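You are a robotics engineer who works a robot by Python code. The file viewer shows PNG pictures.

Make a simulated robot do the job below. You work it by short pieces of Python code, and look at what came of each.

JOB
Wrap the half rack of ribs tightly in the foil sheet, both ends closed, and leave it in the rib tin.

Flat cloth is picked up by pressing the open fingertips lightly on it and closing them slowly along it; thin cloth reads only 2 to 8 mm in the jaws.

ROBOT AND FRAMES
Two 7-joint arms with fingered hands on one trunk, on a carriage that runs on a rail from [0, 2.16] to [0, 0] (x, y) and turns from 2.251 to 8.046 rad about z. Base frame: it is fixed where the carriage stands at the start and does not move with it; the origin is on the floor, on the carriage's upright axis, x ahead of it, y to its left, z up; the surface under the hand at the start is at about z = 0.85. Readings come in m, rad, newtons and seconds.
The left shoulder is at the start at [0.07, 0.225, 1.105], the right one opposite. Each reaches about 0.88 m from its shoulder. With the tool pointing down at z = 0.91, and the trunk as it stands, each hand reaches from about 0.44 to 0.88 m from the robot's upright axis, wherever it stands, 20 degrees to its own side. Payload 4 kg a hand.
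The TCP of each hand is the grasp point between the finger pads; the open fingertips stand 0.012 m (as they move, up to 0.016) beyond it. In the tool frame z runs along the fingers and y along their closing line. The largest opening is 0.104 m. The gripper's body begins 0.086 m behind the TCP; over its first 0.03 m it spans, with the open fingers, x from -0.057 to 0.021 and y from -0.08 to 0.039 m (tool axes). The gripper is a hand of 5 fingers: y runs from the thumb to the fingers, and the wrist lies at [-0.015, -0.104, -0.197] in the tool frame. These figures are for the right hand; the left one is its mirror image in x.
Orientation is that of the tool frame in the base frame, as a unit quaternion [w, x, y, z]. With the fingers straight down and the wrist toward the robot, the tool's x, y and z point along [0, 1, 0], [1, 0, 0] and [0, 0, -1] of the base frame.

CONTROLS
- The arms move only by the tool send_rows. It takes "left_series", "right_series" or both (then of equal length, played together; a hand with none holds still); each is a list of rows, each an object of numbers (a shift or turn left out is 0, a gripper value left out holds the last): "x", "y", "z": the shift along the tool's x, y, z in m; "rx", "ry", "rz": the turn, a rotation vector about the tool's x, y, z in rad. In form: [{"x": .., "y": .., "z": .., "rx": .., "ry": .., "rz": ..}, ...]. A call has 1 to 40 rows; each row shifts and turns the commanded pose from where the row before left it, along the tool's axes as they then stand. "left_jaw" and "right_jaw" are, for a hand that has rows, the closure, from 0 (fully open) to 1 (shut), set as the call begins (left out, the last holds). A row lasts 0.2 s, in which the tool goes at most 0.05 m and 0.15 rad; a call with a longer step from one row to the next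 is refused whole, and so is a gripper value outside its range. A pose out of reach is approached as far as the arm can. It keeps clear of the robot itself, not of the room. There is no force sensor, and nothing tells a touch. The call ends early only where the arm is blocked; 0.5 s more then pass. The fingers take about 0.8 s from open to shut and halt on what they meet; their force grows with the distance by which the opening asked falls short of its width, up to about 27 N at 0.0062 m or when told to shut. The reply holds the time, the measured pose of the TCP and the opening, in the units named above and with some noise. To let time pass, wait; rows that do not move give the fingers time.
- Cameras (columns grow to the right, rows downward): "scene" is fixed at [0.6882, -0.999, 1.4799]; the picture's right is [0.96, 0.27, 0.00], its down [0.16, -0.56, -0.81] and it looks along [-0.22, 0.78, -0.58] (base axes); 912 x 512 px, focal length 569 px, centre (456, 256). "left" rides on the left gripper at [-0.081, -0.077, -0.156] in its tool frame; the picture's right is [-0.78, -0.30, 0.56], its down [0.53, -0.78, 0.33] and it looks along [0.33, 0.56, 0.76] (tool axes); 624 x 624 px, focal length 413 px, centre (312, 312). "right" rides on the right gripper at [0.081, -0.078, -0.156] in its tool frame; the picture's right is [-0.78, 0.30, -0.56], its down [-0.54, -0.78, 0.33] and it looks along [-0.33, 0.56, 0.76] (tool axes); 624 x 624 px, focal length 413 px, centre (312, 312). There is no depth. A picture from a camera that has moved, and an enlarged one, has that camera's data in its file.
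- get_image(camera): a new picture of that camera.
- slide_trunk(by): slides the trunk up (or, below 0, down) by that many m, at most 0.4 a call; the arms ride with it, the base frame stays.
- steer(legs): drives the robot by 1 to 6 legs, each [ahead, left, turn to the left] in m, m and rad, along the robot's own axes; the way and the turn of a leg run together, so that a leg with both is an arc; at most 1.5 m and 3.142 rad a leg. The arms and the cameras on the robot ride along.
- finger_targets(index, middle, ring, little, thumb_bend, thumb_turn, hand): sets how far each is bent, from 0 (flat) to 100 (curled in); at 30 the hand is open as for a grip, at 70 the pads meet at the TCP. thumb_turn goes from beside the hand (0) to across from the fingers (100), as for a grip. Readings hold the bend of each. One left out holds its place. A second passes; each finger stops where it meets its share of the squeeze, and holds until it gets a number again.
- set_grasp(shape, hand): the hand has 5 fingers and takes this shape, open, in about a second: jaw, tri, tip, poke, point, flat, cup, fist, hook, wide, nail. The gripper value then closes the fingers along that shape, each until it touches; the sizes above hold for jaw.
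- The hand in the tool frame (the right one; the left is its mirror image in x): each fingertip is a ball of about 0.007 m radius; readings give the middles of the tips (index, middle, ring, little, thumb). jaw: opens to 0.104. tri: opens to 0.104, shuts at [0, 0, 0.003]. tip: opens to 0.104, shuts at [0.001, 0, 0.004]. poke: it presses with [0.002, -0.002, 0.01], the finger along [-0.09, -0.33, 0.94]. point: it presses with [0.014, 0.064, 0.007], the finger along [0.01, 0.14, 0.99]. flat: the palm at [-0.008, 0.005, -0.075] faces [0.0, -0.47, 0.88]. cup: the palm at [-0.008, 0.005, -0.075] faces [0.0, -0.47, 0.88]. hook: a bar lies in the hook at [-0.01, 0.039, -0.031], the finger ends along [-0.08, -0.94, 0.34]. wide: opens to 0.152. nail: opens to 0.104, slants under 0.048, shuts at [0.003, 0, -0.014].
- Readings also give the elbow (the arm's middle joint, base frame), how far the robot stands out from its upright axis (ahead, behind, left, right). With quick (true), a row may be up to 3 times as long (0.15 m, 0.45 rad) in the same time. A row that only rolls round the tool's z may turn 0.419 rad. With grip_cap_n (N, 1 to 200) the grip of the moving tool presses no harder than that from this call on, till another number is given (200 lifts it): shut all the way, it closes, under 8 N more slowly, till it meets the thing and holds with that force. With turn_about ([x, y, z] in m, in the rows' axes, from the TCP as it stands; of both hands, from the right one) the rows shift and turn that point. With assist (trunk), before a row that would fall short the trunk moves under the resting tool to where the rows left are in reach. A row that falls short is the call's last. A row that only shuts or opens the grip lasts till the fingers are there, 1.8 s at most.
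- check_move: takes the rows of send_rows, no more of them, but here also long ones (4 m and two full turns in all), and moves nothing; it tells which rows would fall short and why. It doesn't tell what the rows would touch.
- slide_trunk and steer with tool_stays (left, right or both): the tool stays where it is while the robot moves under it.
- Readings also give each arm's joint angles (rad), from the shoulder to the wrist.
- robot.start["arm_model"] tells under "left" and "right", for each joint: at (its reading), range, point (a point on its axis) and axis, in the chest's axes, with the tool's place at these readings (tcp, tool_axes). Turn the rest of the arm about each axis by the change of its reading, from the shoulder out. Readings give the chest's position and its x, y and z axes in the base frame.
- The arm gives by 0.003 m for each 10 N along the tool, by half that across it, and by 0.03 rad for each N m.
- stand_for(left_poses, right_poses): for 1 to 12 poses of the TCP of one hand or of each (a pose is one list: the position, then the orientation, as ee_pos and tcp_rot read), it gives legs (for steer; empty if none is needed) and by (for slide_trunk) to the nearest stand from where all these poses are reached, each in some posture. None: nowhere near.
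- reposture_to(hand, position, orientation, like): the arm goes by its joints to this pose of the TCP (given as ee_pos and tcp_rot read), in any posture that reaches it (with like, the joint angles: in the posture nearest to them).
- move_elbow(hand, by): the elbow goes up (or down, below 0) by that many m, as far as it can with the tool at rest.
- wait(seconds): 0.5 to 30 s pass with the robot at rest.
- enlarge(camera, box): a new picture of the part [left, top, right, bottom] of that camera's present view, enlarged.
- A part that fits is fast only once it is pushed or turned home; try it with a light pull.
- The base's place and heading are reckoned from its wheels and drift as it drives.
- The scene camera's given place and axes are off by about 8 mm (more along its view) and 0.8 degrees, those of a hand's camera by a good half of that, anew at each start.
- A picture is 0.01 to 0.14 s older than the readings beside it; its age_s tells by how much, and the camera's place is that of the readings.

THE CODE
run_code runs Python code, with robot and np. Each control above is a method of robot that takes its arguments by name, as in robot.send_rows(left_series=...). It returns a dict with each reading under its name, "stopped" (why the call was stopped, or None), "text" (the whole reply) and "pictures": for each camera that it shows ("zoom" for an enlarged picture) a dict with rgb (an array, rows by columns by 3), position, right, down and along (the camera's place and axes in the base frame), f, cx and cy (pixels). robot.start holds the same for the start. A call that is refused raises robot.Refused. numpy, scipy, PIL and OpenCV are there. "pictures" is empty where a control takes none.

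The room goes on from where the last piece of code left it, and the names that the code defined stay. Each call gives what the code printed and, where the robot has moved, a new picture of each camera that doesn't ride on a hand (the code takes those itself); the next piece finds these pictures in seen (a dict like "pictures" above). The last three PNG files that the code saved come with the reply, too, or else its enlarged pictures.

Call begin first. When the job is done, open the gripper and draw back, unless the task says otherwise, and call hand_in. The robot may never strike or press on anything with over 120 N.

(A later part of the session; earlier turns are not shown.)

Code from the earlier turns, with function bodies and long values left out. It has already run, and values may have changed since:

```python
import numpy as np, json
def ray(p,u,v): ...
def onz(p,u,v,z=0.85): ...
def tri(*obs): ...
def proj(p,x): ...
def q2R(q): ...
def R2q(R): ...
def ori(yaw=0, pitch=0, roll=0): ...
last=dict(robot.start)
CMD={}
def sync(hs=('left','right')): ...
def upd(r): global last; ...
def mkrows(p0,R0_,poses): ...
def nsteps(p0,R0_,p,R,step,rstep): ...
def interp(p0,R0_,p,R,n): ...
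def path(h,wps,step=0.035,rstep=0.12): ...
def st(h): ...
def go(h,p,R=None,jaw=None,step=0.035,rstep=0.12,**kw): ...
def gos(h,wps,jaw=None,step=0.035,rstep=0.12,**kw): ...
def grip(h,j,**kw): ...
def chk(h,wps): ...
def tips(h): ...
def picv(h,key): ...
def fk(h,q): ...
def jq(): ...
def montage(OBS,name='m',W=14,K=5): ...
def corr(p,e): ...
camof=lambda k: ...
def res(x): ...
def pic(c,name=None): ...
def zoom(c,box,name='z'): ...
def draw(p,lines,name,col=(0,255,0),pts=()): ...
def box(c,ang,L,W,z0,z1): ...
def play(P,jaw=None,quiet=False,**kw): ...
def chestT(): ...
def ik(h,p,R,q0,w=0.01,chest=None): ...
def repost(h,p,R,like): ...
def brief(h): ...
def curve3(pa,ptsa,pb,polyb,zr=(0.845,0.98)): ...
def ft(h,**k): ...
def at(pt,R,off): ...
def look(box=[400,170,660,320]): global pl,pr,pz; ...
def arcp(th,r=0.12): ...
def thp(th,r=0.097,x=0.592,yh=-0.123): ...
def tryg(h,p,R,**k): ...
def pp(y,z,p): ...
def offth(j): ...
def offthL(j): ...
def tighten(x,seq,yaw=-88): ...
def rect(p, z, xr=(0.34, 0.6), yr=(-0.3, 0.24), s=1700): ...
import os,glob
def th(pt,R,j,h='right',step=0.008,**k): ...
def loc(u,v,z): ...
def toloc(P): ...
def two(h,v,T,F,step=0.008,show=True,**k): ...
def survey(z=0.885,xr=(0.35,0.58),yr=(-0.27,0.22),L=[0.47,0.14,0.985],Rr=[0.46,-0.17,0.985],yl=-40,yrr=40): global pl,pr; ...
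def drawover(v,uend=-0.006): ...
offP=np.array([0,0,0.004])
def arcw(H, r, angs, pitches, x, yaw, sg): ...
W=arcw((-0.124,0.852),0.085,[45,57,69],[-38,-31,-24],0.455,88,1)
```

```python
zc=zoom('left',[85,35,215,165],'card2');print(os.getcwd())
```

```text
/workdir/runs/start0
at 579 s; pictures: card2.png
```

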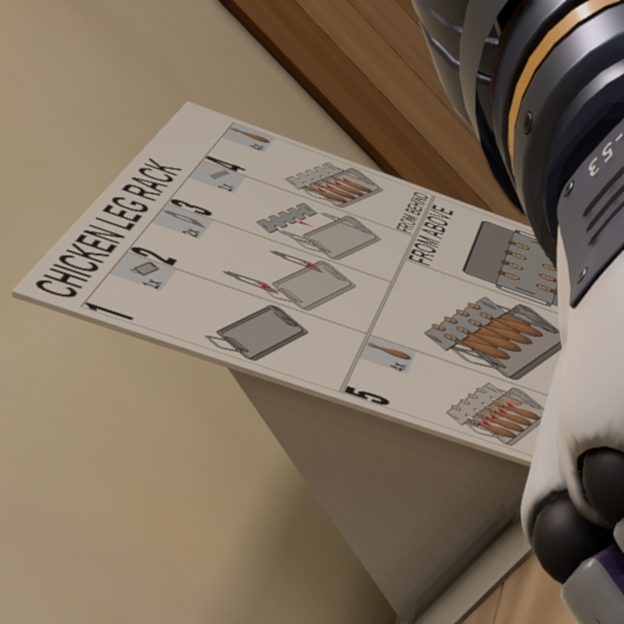

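```python
RB=ori(-88,-22)
go('left',[0.478,0.015,0.935],RB,quiet=True)
go('left',[0.470,0.015,0.912],RB,step=0.008,quiet=True);brief('left')
go('left',[0.458,0.015,0.902],RB,step=0.005,quiet=True);brief('left');print(tips('left'))
pl=pic('left');pr=pic('right')
```

```text
cmd [0.47  0.015 0.912] err [ 0.0009 -0.0002 -0.003 ] rot [-0.3  0.4  0.2] w 0.0069 tipz [0.9103 0.9091 0.9139 0.9255 0.9024] [66.0, 67.0, 67.0, 67.0, 68.0, 100.0]
cmd [0.458 0.015 0.902] err [ 0.0018  0.0005 -0.0004] rot [-0.3  0.6  0.1] w 0.0087 tipz [0.9029 0.9017 0.9066 0.9182 0.896 ] [66.0, 67.0, 67.0, 67.0, 66.0, 100.0]
[[0.4534 0.003  0.9029]
 [0.4708 0.0042 0.9017]
 [0.487  0.0049 0.9066]
 [0.502  0.0088 0.9182]
 [0.4605 0.0233 0.896 ]]
at 583 s; pictures: scene, left.png, right.png
```

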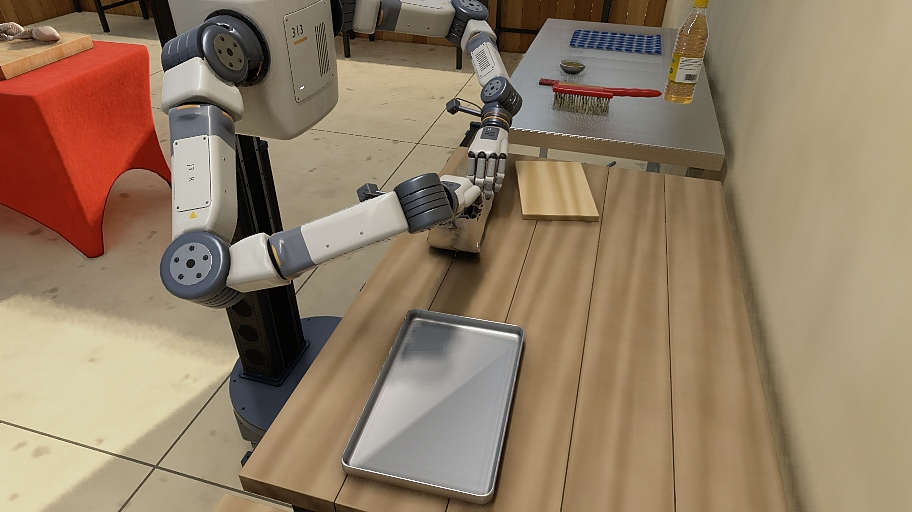

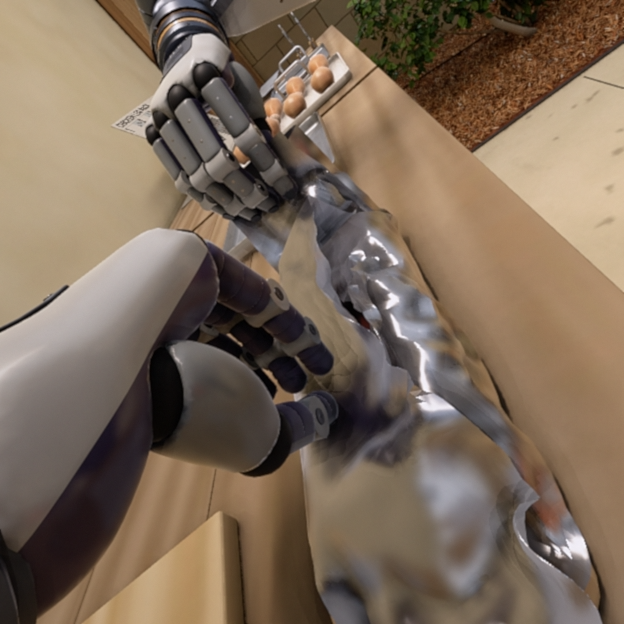

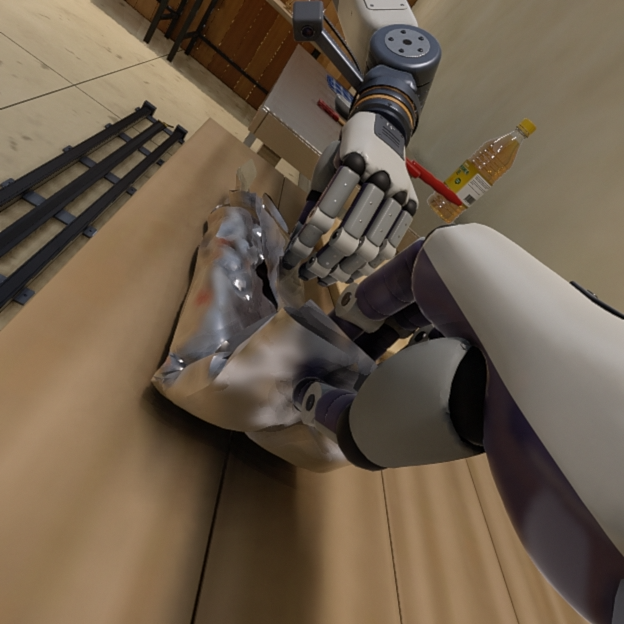

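```python
go('left',[0.462,0.015,0.935],RB,step=0.012,quiet=True)
RB2=ori(-88,-8)
go('left',[0.484,-0.068,0.945],RB2,step=0.025,quiet=True)
pl=pic('left','l0')
go('left',[0.476,-0.070,0.920],RB2,step=0.008,quiet=True)
go('left',[0.458,-0.070,0.903],RB2,step=0.006,quiet=True);brief('left');print(tips('left'))
pl=pic('left');pr=pic('right')
```

```text
cmd [ 0.458 -0.07   0.903] err [ 0.0002  0.0017 -0.0018] rot [-0.   0.6 -0.3] w 0.0072 tipz [0.8994 0.8985 0.9032 0.9152 0.896 ] [66.0, 67.0, 67.0, 67.0, 67.0, 100.0]
[[ 0.4519 -0.0807  0.8994]
 [ 0.4693 -0.0792  0.8985]
 [ 0.4855 -0.0796  0.9032]
 [ 0.5006 -0.0786  0.9152]
 [ 0.4589 -0.0556  0.896 ]]
at 589 s; pictures: scene, l0.png, left.png, right.png
```

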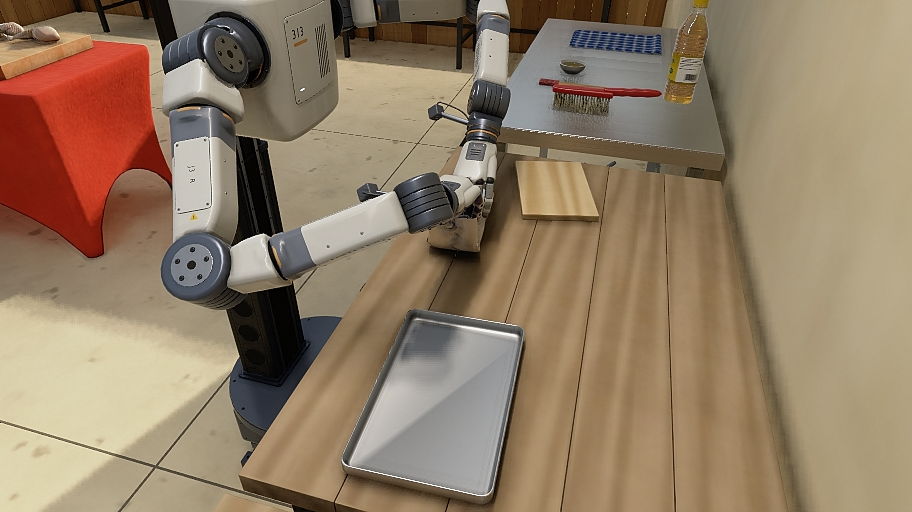

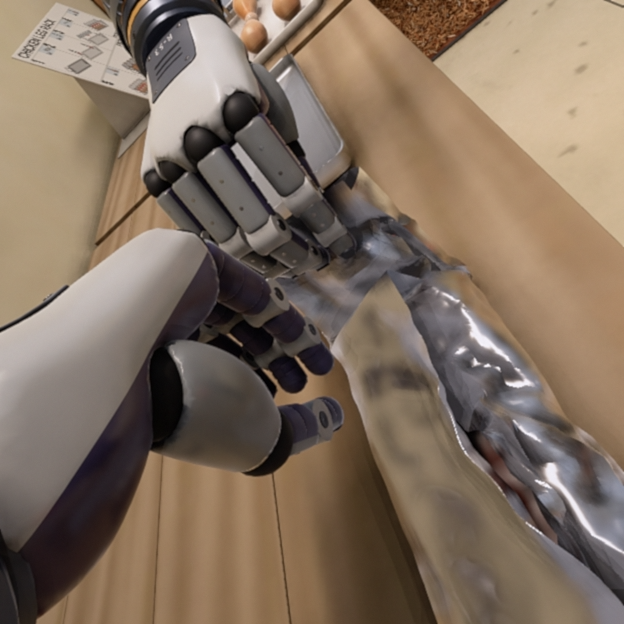

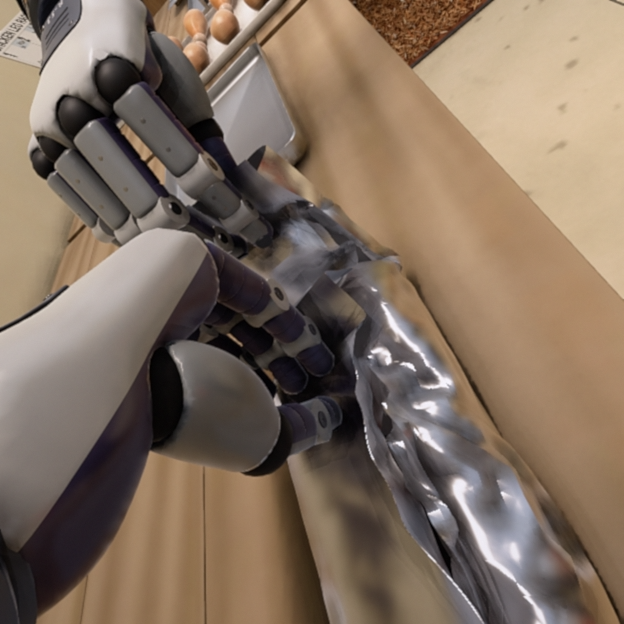

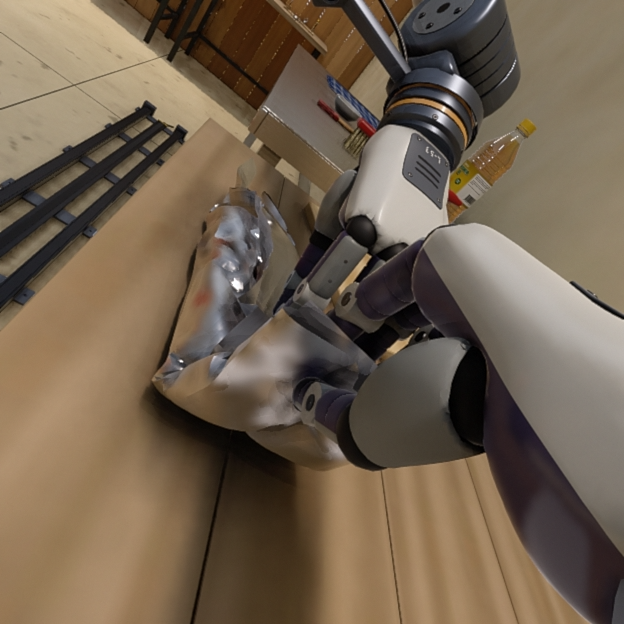

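```python
go('left',[0.450,-0.072,0.900],RB2,step=0.004,quiet=True);brief('left')
go('left',[0.452,-0.070,0.935],RB2,step=0.012,quiet=True)
pl=pic('left','l0')
RB=ori(-88,-25)
go('left',[0.472,-0.010,0.935],RB,step=0.025,quiet=True)
go('left',[0.466,-0.010,0.914],RB,step=0.008,quiet=True)
go('left',[0.452,-0.010,0.902],RB,step=0.005,quiet=True);brief('left');print(tips('left'))
pl=pic('left');pr=pic('right')
```

```text
cmd [ 0.45  -0.072  0.9  ] err [ 0.0007  0.0006 -0.001 ] rot [ 0.1  0.7 -0.1] w 0.0081 tipz [0.8964 0.8963 0.901  0.9131 0.8948] [67.0, 67.0, 67.0, 67.0, 67.0, 100.0]
cmd [ 0.452 -0.01   0.902] err [ 0.0013  0.0012 -0.0006] rot [0.  0.5 0.1] w 0.0086 tipz [0.9023 0.9021 0.9069 0.9183 0.8951] [67.0, 67.0, 67.0, 67.0, 66.0, 100.0]
[[ 0.4479 -0.0207  0.9023]
 [ 0.4643 -0.0201  0.9021]
 [ 0.4805 -0.0191  0.9069]
 [ 0.4955 -0.0148  0.9183]
 [ 0.454  -0.0006  0.8951]]
at 595 s; pictures: scene, l0.png, left.png, right.png
```

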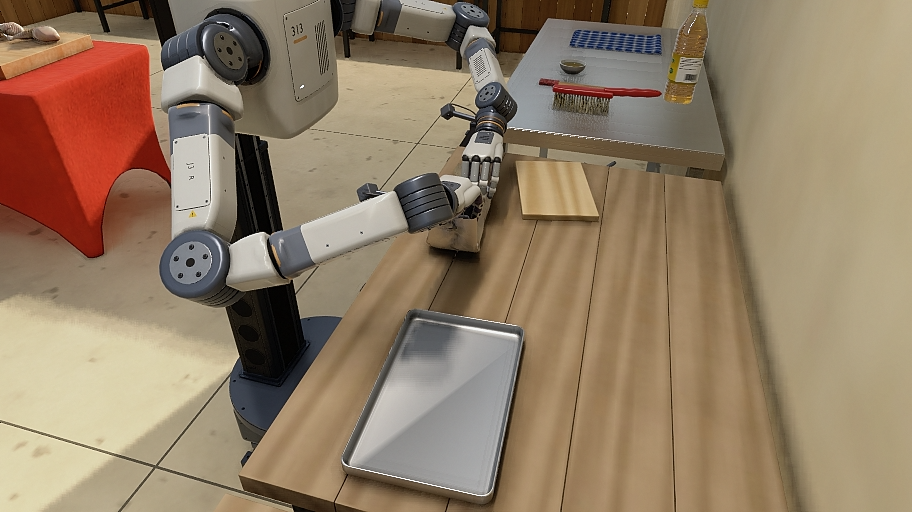

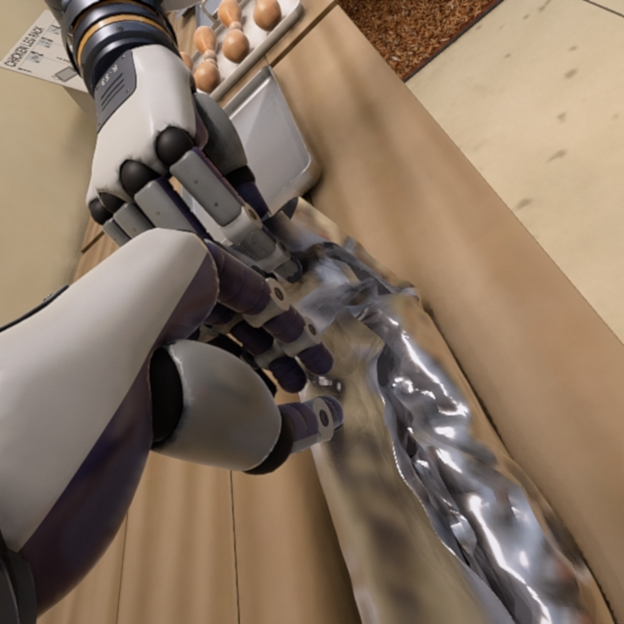

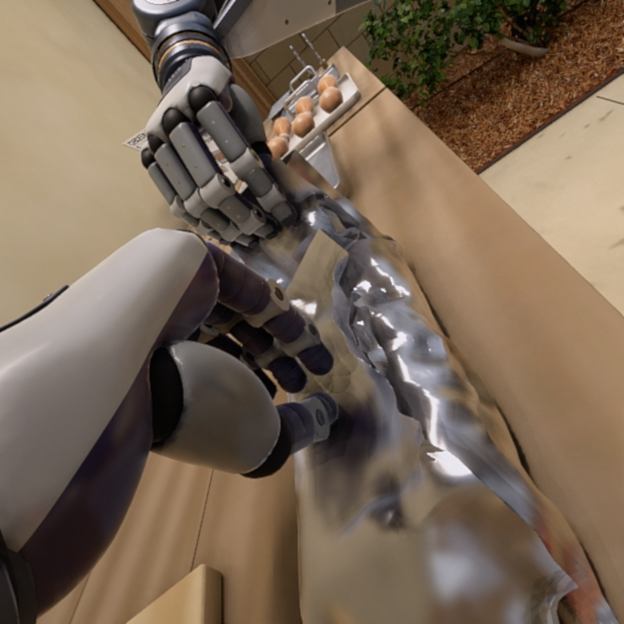

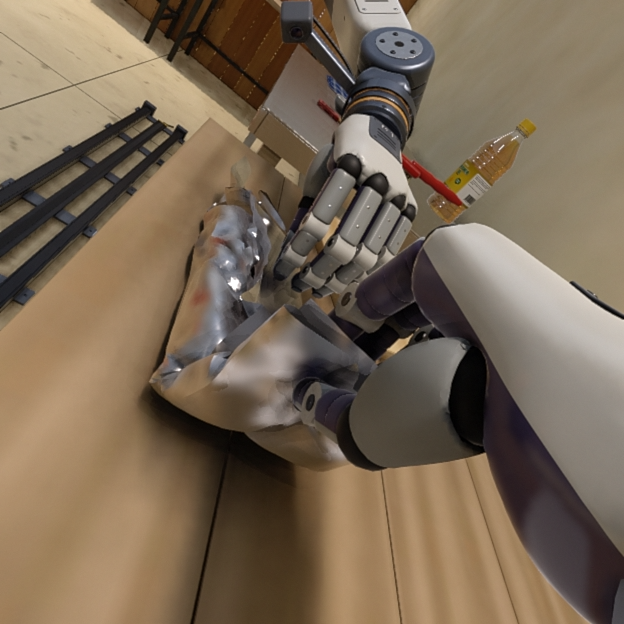

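```python
W=[at([0.452,-0.135,0.939],ori(88,-16),offP),at([0.450,-0.115,0.939],ori(88,-8),offP)]
gos('right',W,step=0.007,rstep=0.06,quiet=True);brief('right');brief('left')
pl=pic('left','l0')
W=[at([0.449,-0.098,0.932],ori(88,-2),offP),at([0.448,-0.086,0.922],ori(88,0),offP)]
gos('right',W,step=0.006,rstep=0.06,quiet=True);brief('right');brief('left')
pr=pic('right');pz=zoom('scene',[380,170,560,290])
```

```text
cmd [ 0.45   -0.1156  0.943 ] err [ 0.0017  0.0011 -0.0004] rot [-0.4 -0.2  0.1] w 0.0024 tipz [0.9397 0.9406 0.9432 0.955  0.9411] [68.0, 71.0, 71.0, 71.0, 72.0, 100.0]
cmd [ 0.452 -0.01   0.902] err [ 0.0006 -0.0014  0.0015] rot [-0.1  0.5  0.4] w 0.0091 tipz [0.9044 0.9042 0.9091 0.9205 0.8958] [67.0, 67.0, 67.0, 67.0, 66.0, 100.0]
cmd [ 0.448 -0.086  0.926] err [ 0.001   0.0006 -0.001 ] rot [-0.1 -0.1 -0.1] w 0.0024 tipz [0.9209 0.9219 0.9251 0.9368 0.9242] [68.0, 71.0, 71.0, 71.0, 72.0, 100.0]
cmd [ 0.452 -0.01   0.902] err [ 0.0001 -0.0015  0.001 ] rot [-0.1  0.4  0.2] w 0.0098 tipz [0.9039 0.9037 0.9085 0.9199 0.8953] [67.0, 67.0, 67.0, 67.0, 65.0, 100.0]
at 600 s; pictures: scene, l0.png, right.png, z.png
```

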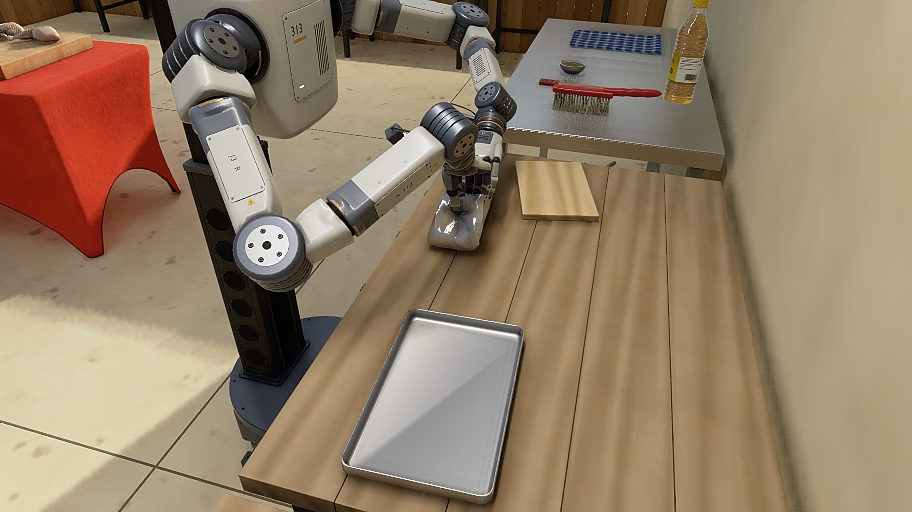

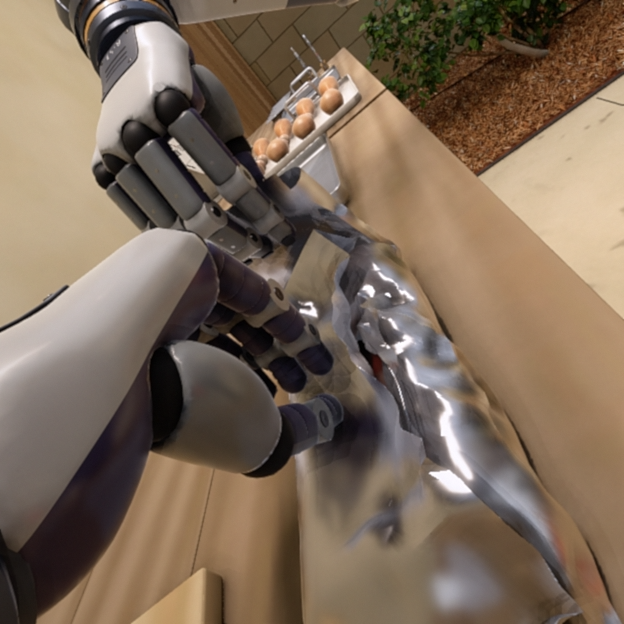

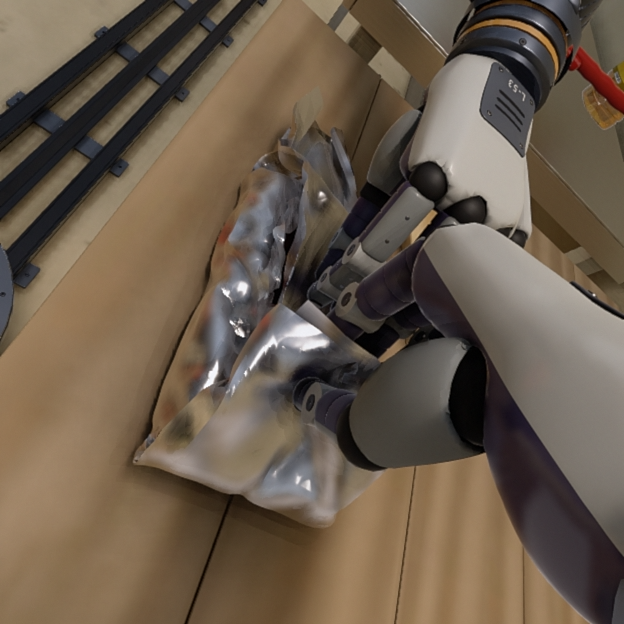

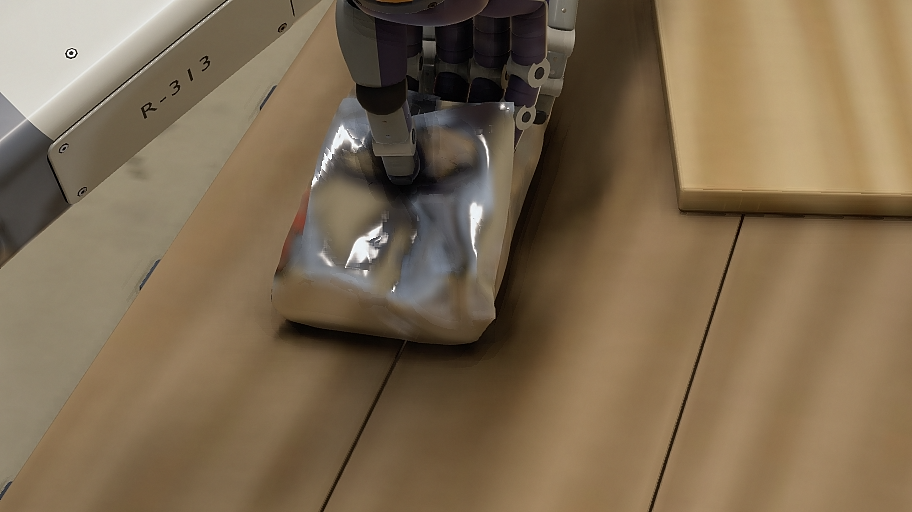

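```python
go('left',[0.454,-0.005,0.93],RB,step=0.012,quiet=True)
go('left',[0.462,0.045,0.93],RB,step=0.025,quiet=True)
go('left',[0.452,0.045,0.903],RB,step=0.007,quiet=True);brief('left')
T=tips('right')[4];print(T)
th([0.448,-0.092,0.921],ori(88,-12),0.8,jaw=0.8,rstep=0.08)
th([0.448,-0.090,0.917],ori(88,-27),0.62,jaw=0.62,rstep=0.08)
pr=pic('right','r0')
th([0.448,-0.088,0.906],ori(88,-38),0.5,jaw=0.5,rstep=0.08,step=0.005)
pr=pic('right');pl=pic('left')
```

```text
cmd [0.452 0.045 0.903] err [-0.0001 -0.0001 -0.0013] rot [0.2 0.4 0.2] w 0.0078 tipz [0.9025 0.9023 0.9072 0.9186 0.896 ] [67.0, 67.0, 67.0, 67.0, 66.0, 100.0]
[ 0.4472 -0.0896  0.9251]
[ 0.4497 -0.0922  0.9197] [63.0, 100.0] [ 0.0013  0.0016 -0.0005]
[ 0.4489 -0.0887  0.917 ] [55.0, 100.0] [ 0.001   0.002  -0.0001]
[ 0.4484 -0.0878  0.9069] [50.0, 100.0] [0.0002 0.0002 0.0007]
at 609 s; pictures: scene, r0.png, right.png, left.png
```

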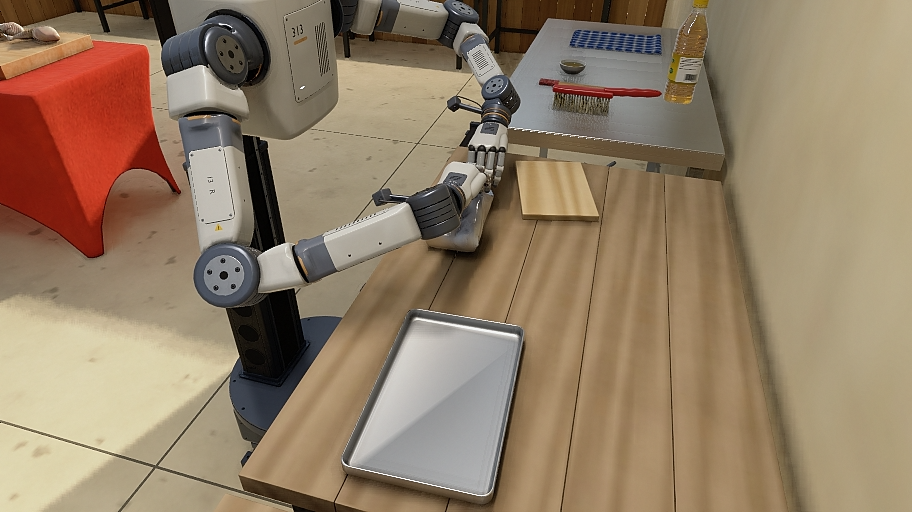

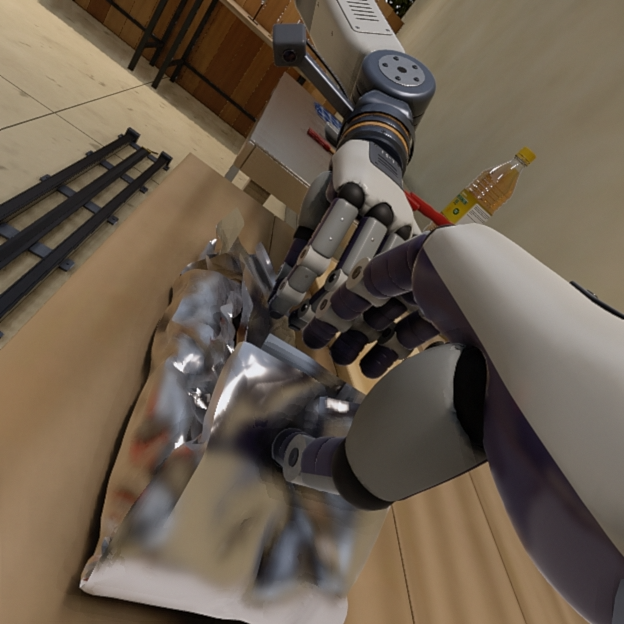

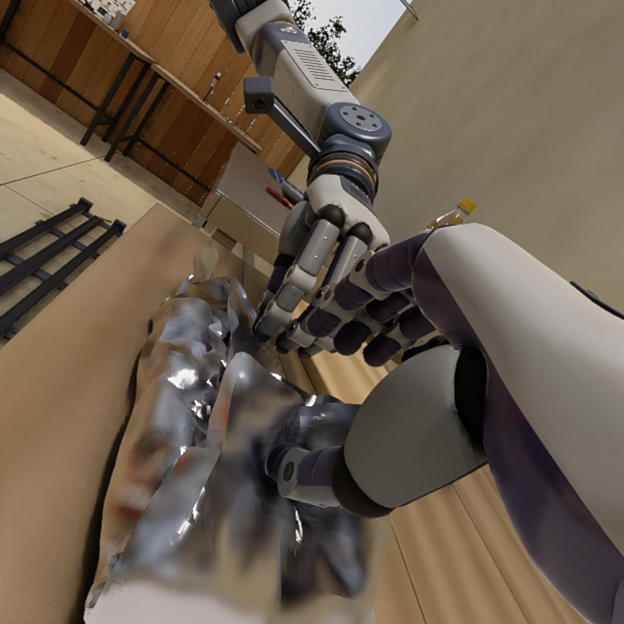

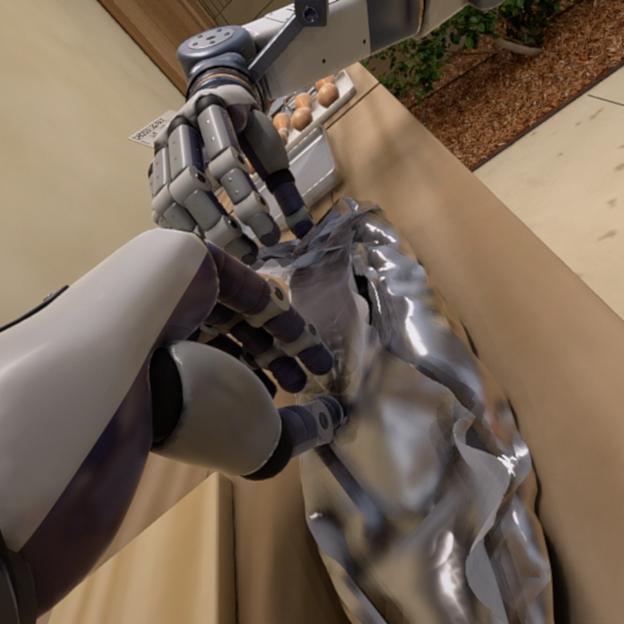

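```python
th([0.448,-0.088,0.898],ori(88,-38),0.5,step=0.004)
th([0.447,-0.092,0.898],ori(88,-25),0.7,jaw=0.7,step=0.005,rstep=0.08);print(tips('right'))
pl=pic('left','l0')
th([0.445,-0.095,0.898],ori(88,-12),0.82,jaw=0.82,step=0.005,rstep=0.08)
th([0.445,-0.095,0.899],ori(88,0),0.82,step=0.005,rstep=0.08);print(tips('right'));brief('right')
pr=pic('right');pz=zoom('scene',[380,170,560,290])
```

```text
[ 0.448  -0.0867  0.8973] [51.0, 100.0] [-0.0002  0.0014 -0.0009]
[ 0.4493 -0.0853  0.9005] [59.0, 100.0] [ 0.0019  0.002  -0.0014]
[[ 0.4442 -0.0537  0.913 ]
 [ 0.4614 -0.0486  0.9165]
 [ 0.4779 -0.055   0.9157]
 [ 0.4937 -0.0584  0.929 ]
 [ 0.4493 -0.0853  0.9005]]
[ 0.446  -0.0918  0.8982] [63.0, 100.0] [ 0.001   0.0019 -0.001 ]
[ 0.4459 -0.0927  0.899 ] [63.0, 100.0] [0.0005 0.0025 0.0001]
[[ 0.4404 -0.0596  0.8983]
 [ 0.4578 -0.0591  0.8979]
 [ 0.4749 -0.0599  0.9028]
 [ 0.4888 -0.0585  0.9136]
 [ 0.4459 -0.0927  0.899 ]]
cmd [ 0.4456 -0.0784  0.902 ] err [0.0005 0.0025 0.0001] rot [-0.2 -0.1  0.1] w 0.0196 tipz [0.8983 0.8979 0.9028 0.9136 0.899 ] [64.0, 63.0, 63.0, 63.0, 63.0, 100.0]
at 618 s; pictures: scene, l0.png, right.png, z.png
```

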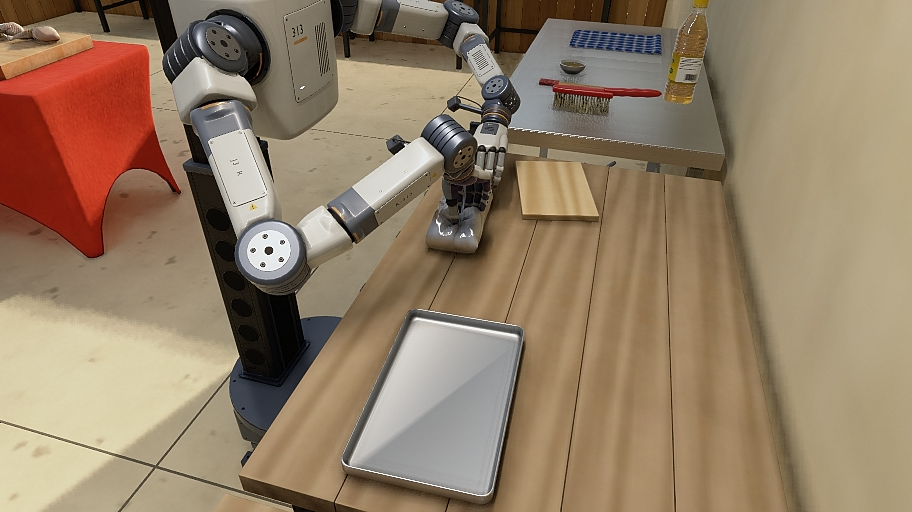

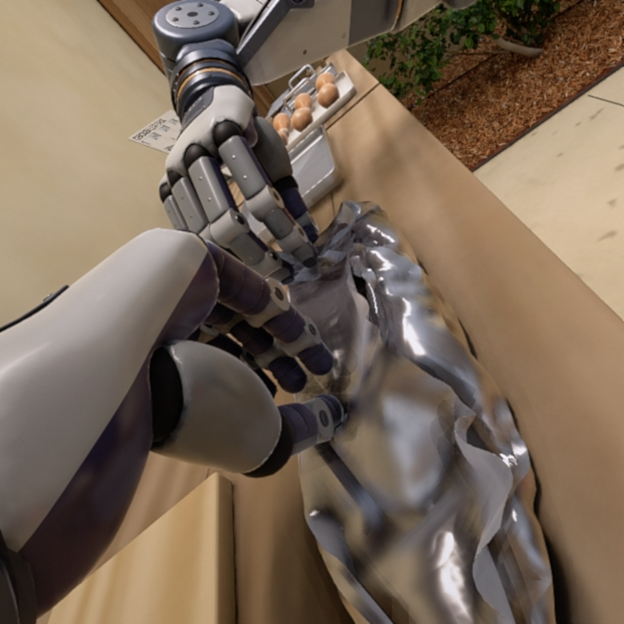

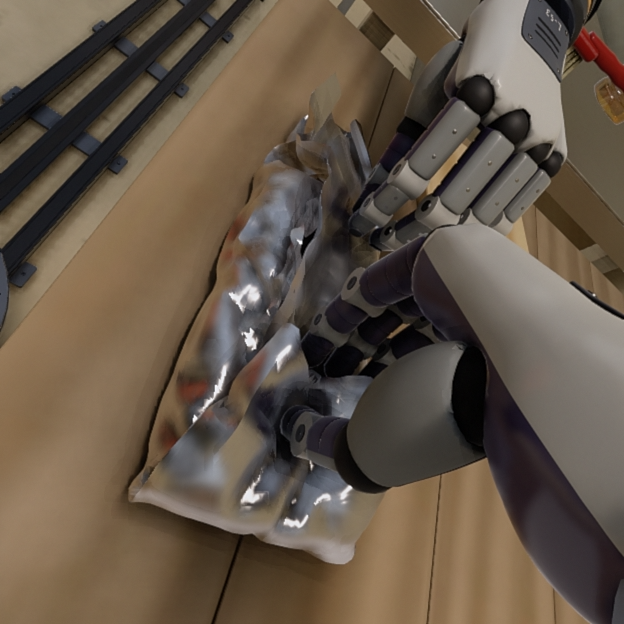

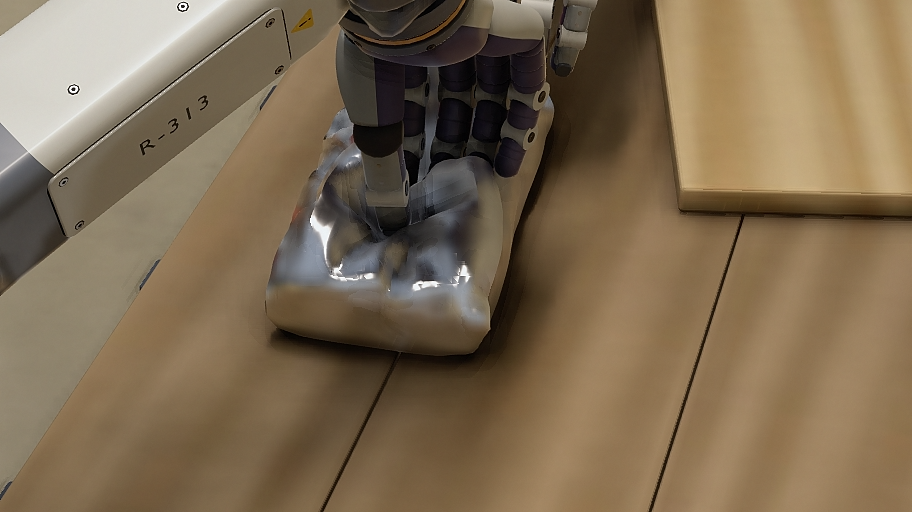

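```python
th([0.445,-0.093,0.915],ori(88,0),0.78,jaw=0.78,step=0.005)
th([0.445,-0.093,0.945],ori(88,0),0.78,step=0.01)
pr=pic('right');pl=pic('left');pz=zoom('scene',[380,170,560,290])
```

```text
[ 0.4473 -0.0906  0.9141] [62.0, 100.0] [ 0.0026  0.0025 -0.0009]
[ 0.4456 -0.0907  0.9446] [62.0, 100.0] [ 0.0009  0.0024 -0.0004]
at 624 s; pictures: scene, right.png, left.png, z.png
```

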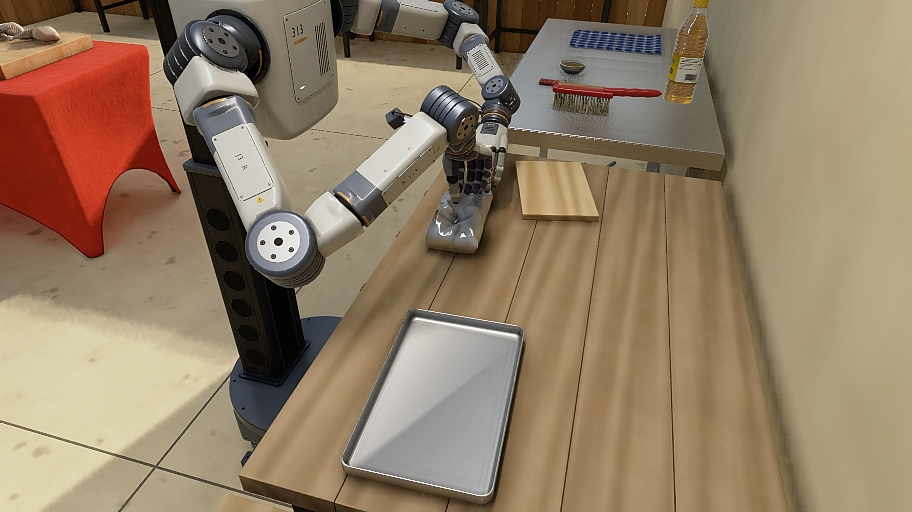

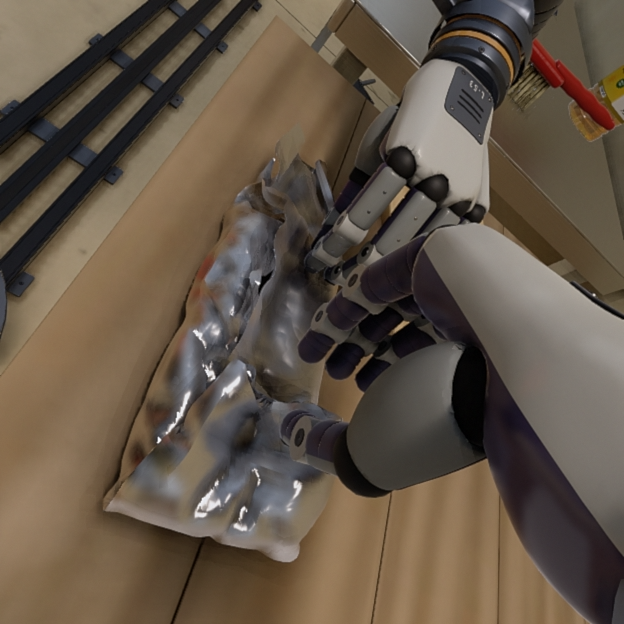

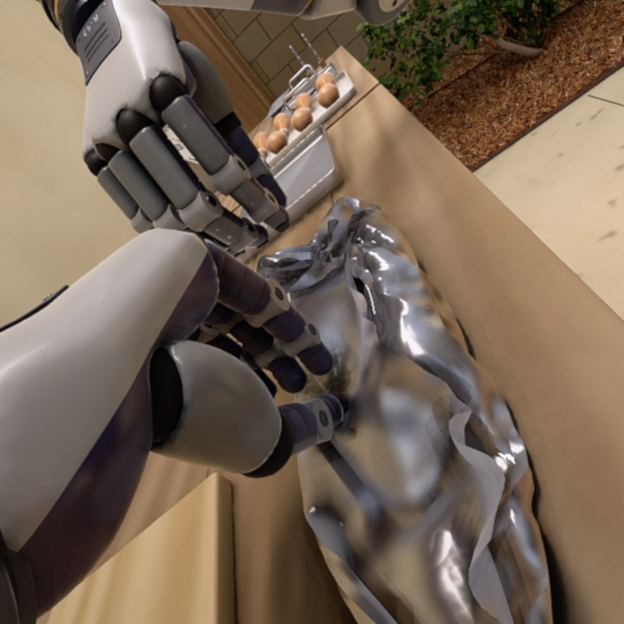

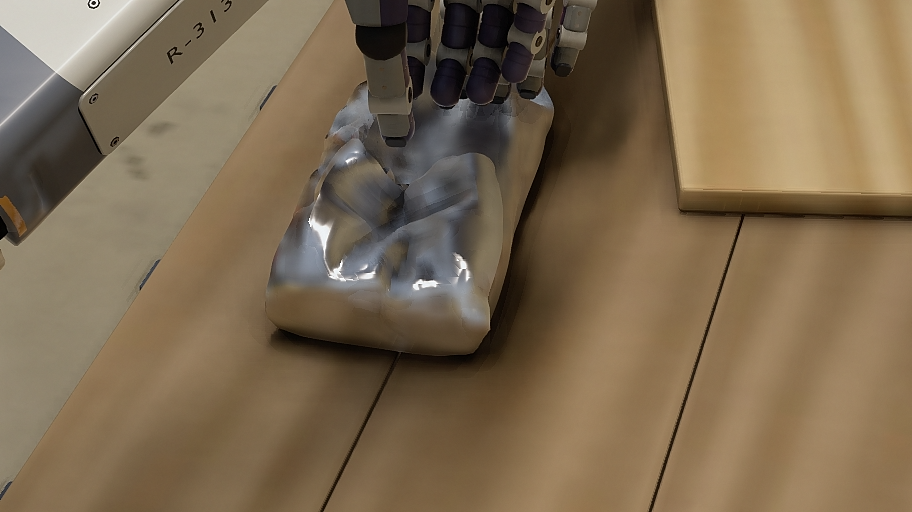

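```python
go('left',[0.454,0.048,0.935],RB,step=0.012,quiet=True)
go('left',[0.46,0.16,0.99],ori(-80,-10),quiet=True)
go('right',[0.448,-0.085,0.955],ori(0,0),jaw=0.56,quiet=True);print(tips('right'))
pl=pic('left');pr=pic('right');pz=zoom('scene',[380,170,560,290])
```

```text
[[ 0.4787 -0.0781  0.9514]
 [ 0.4784 -0.0948  0.9506]
 [ 0.4788 -0.112   0.9544]
 [ 0.4801 -0.1276  0.9667]
 [ 0.4173 -0.0837  0.9517]]
at 630 s; pictures: scene, left.png, right.png, z.png
```

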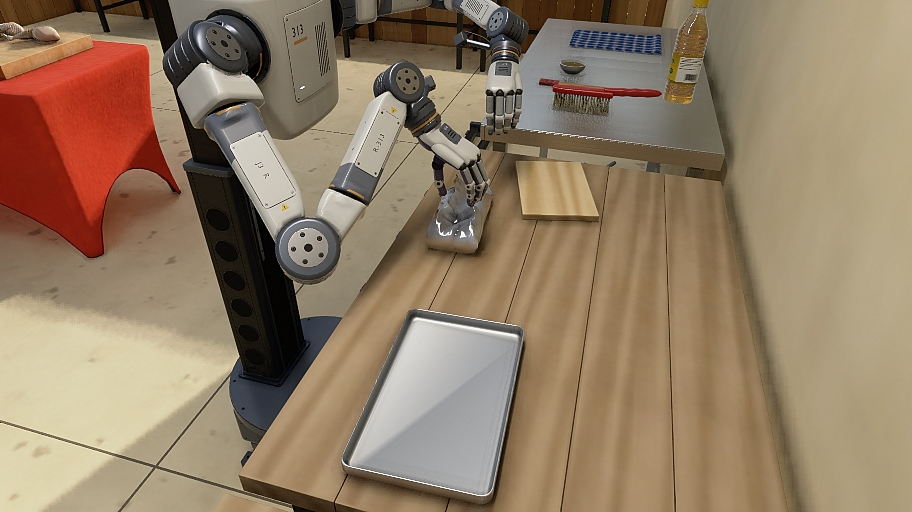

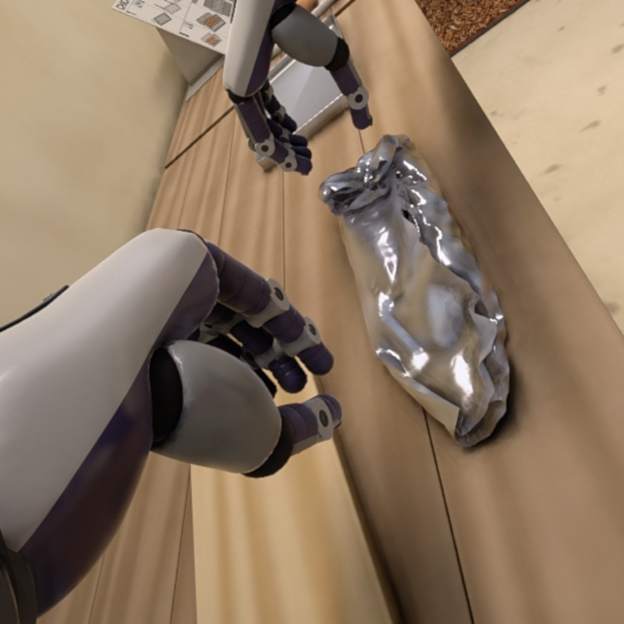

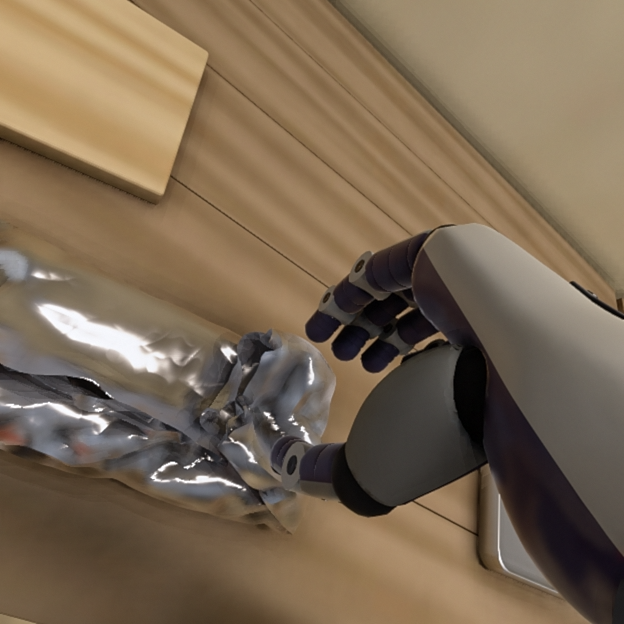

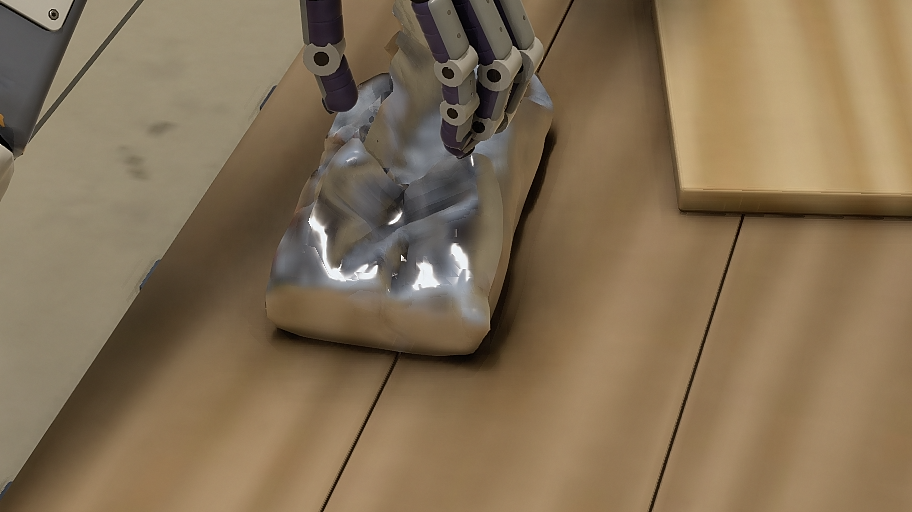

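```python
print(last['right_elbow'],last.get('chest_pos'),[k for k in last.keys()])
upd(robot.move_elbow(hand='right',by=0.06));print(last['right_elbow'])
go('right',[0.450,-0.086,0.935],ori(0,0),jaw=0.6,quiet=True)
go('right',[0.450,-0.082,0.901],ori(0,0),step=0.006,quiet=True);brief('right');print(last['right_elbow'])
go('right',[0.450,-0.082,0.94],ori(0,0),step=0.01,quiet=True)
pl=pic('left');pr=pic('right');pz=zoom('scene',[380,170,560,290])
```

```text
[0.2776, -0.351, 0.9631] None ['stopped', 'text', 't', 'left_ee_pos', 'left_tcp_rot', 'left_grip_width', 'left_shape', 'left_bend', 'left_fingertips', 'left_joint angles', 'left_elbow', 'right_ee_pos', 'right_tcp_rot', 'right_grip_width', 'right_shape', 'right_bend', 'right_fingertips', 'right_joint angles', 'right_elbow', 'trunk travel left (down, up)', 'robot x, y, heading', 'stands out', 'chest position', 'chest axes', 'pictures', 'arm_model', "left joints allow a turn about the tool's z of", 'right hand out of reach, approached as far as the arm can', "right joints allow a turn about the tool's z of", 'left hand out of reach, approached as far as the arm can']
[0.3089, -0.3873, 1.0191]
cmd [ 0.45  -0.082  0.901] err [ 0.0007  0.0008 -0.0004] rot [-0.2  0.2  0.2] w 0.0423 tipz [0.8964 0.8966 0.901  0.9132 0.8973] [54.0, 54.0, 54.0, 54.0, 54.0, 100.0]
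[0.2859, -0.3948, 0.9998]
at 634 s; pictures: scene, left.png, right.png, z.png
```

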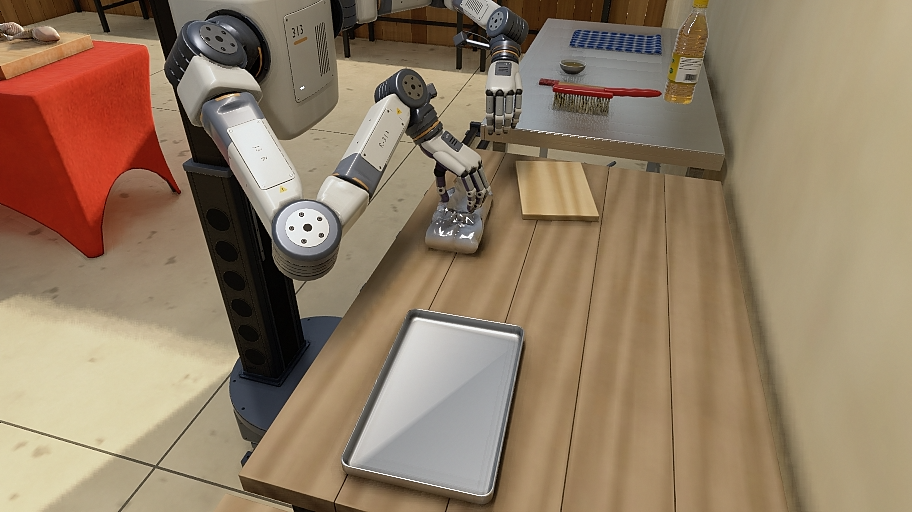

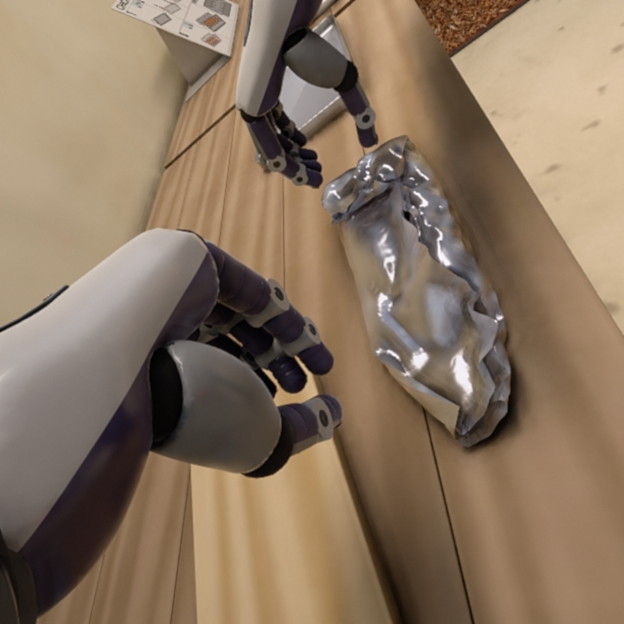

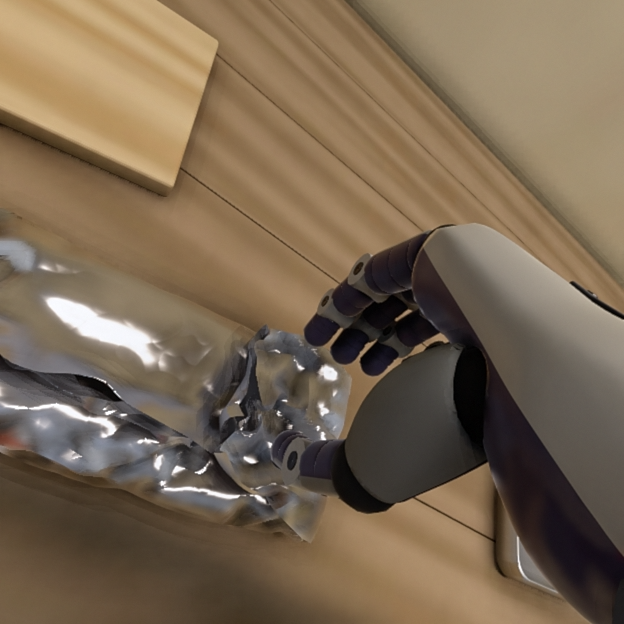

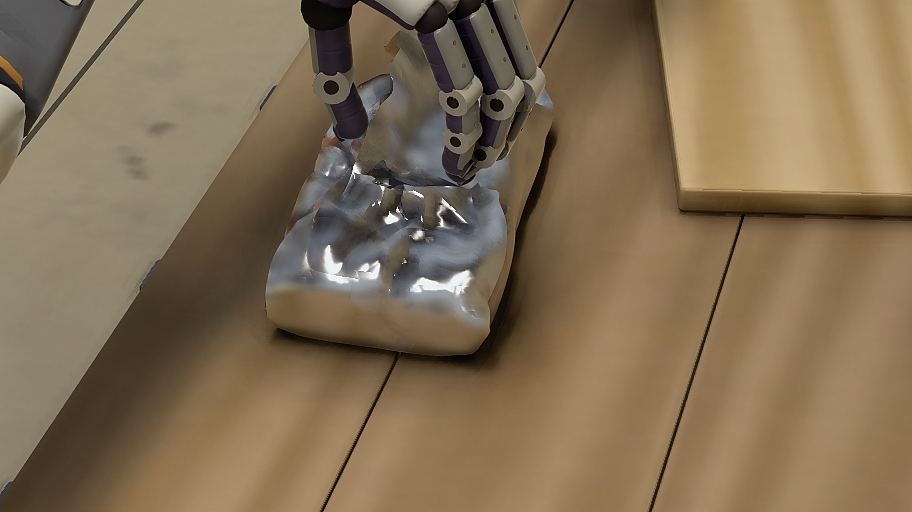

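```python
RL=ori(-88,-42)
w1=at([0.445,0.205,0.94],RL,offth(0.2));w2=at([0.445,0.205,0.866],RL,offth(0.2));w3=at([0.445,0.16,0.866],RL,offth(0.2))
r=chk('left',[w1,w2,w3])
if 'every row' in r['text']:
    go('left',*w1,jaw=0.2,quiet=True);print(tips('left')[4],last['left_elbow'])
go('right',[0.450,-0.06,0.95],ori(5,0),quiet=True)
upd(robot.set_grasp(shape='wide',hand='right'))
r=chk('right',[([0.449,-0.02,0.935],ori(0,0)),([0.449,-0.02,0.868],ori(0,0))])
if 'every row' in r['text']:
    go('right',[0.449,-0.02,0.935],ori(0,0),jaw=0.2,quiet=True);print(tips('right'))
pl=pic('left');pr=pic('right');pz=zoom('scene',[400,140,560,260])
```

```text
every row is in reach
left fingertips at the last pose, as now bent (base frame): [[0.44, 0.114, 0.903], [0.457, 0.115, 0.903], [0.473, 0.117, 0.907], [0.488, 0.124, 0.917], [0.446, 0.132, 0.888]]
[0.4451 0.2048 0.9369] [0.1861, 0.5355, 1.1353]
every row is in reach
right fingertips at the last pose, as now bent (base frame): [[0.533, -0.012, 0.881], [0.533, -0.029, 0.879], [0.528, -0.045, 0.88], [0.524, -0.064, 0.9], [0.369, -0.018, 0.88]]
[[ 0.5179 -0.0123  0.937 ]
 [ 0.5186 -0.0305  0.9371]
 [ 0.5187 -0.0469  0.9407]
 [ 0.5154 -0.0623  0.9607]
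 [ 0.3777 -0.0191  0.9414]]
at 638 s; pictures: scene, left.png, right.png, z.png
```

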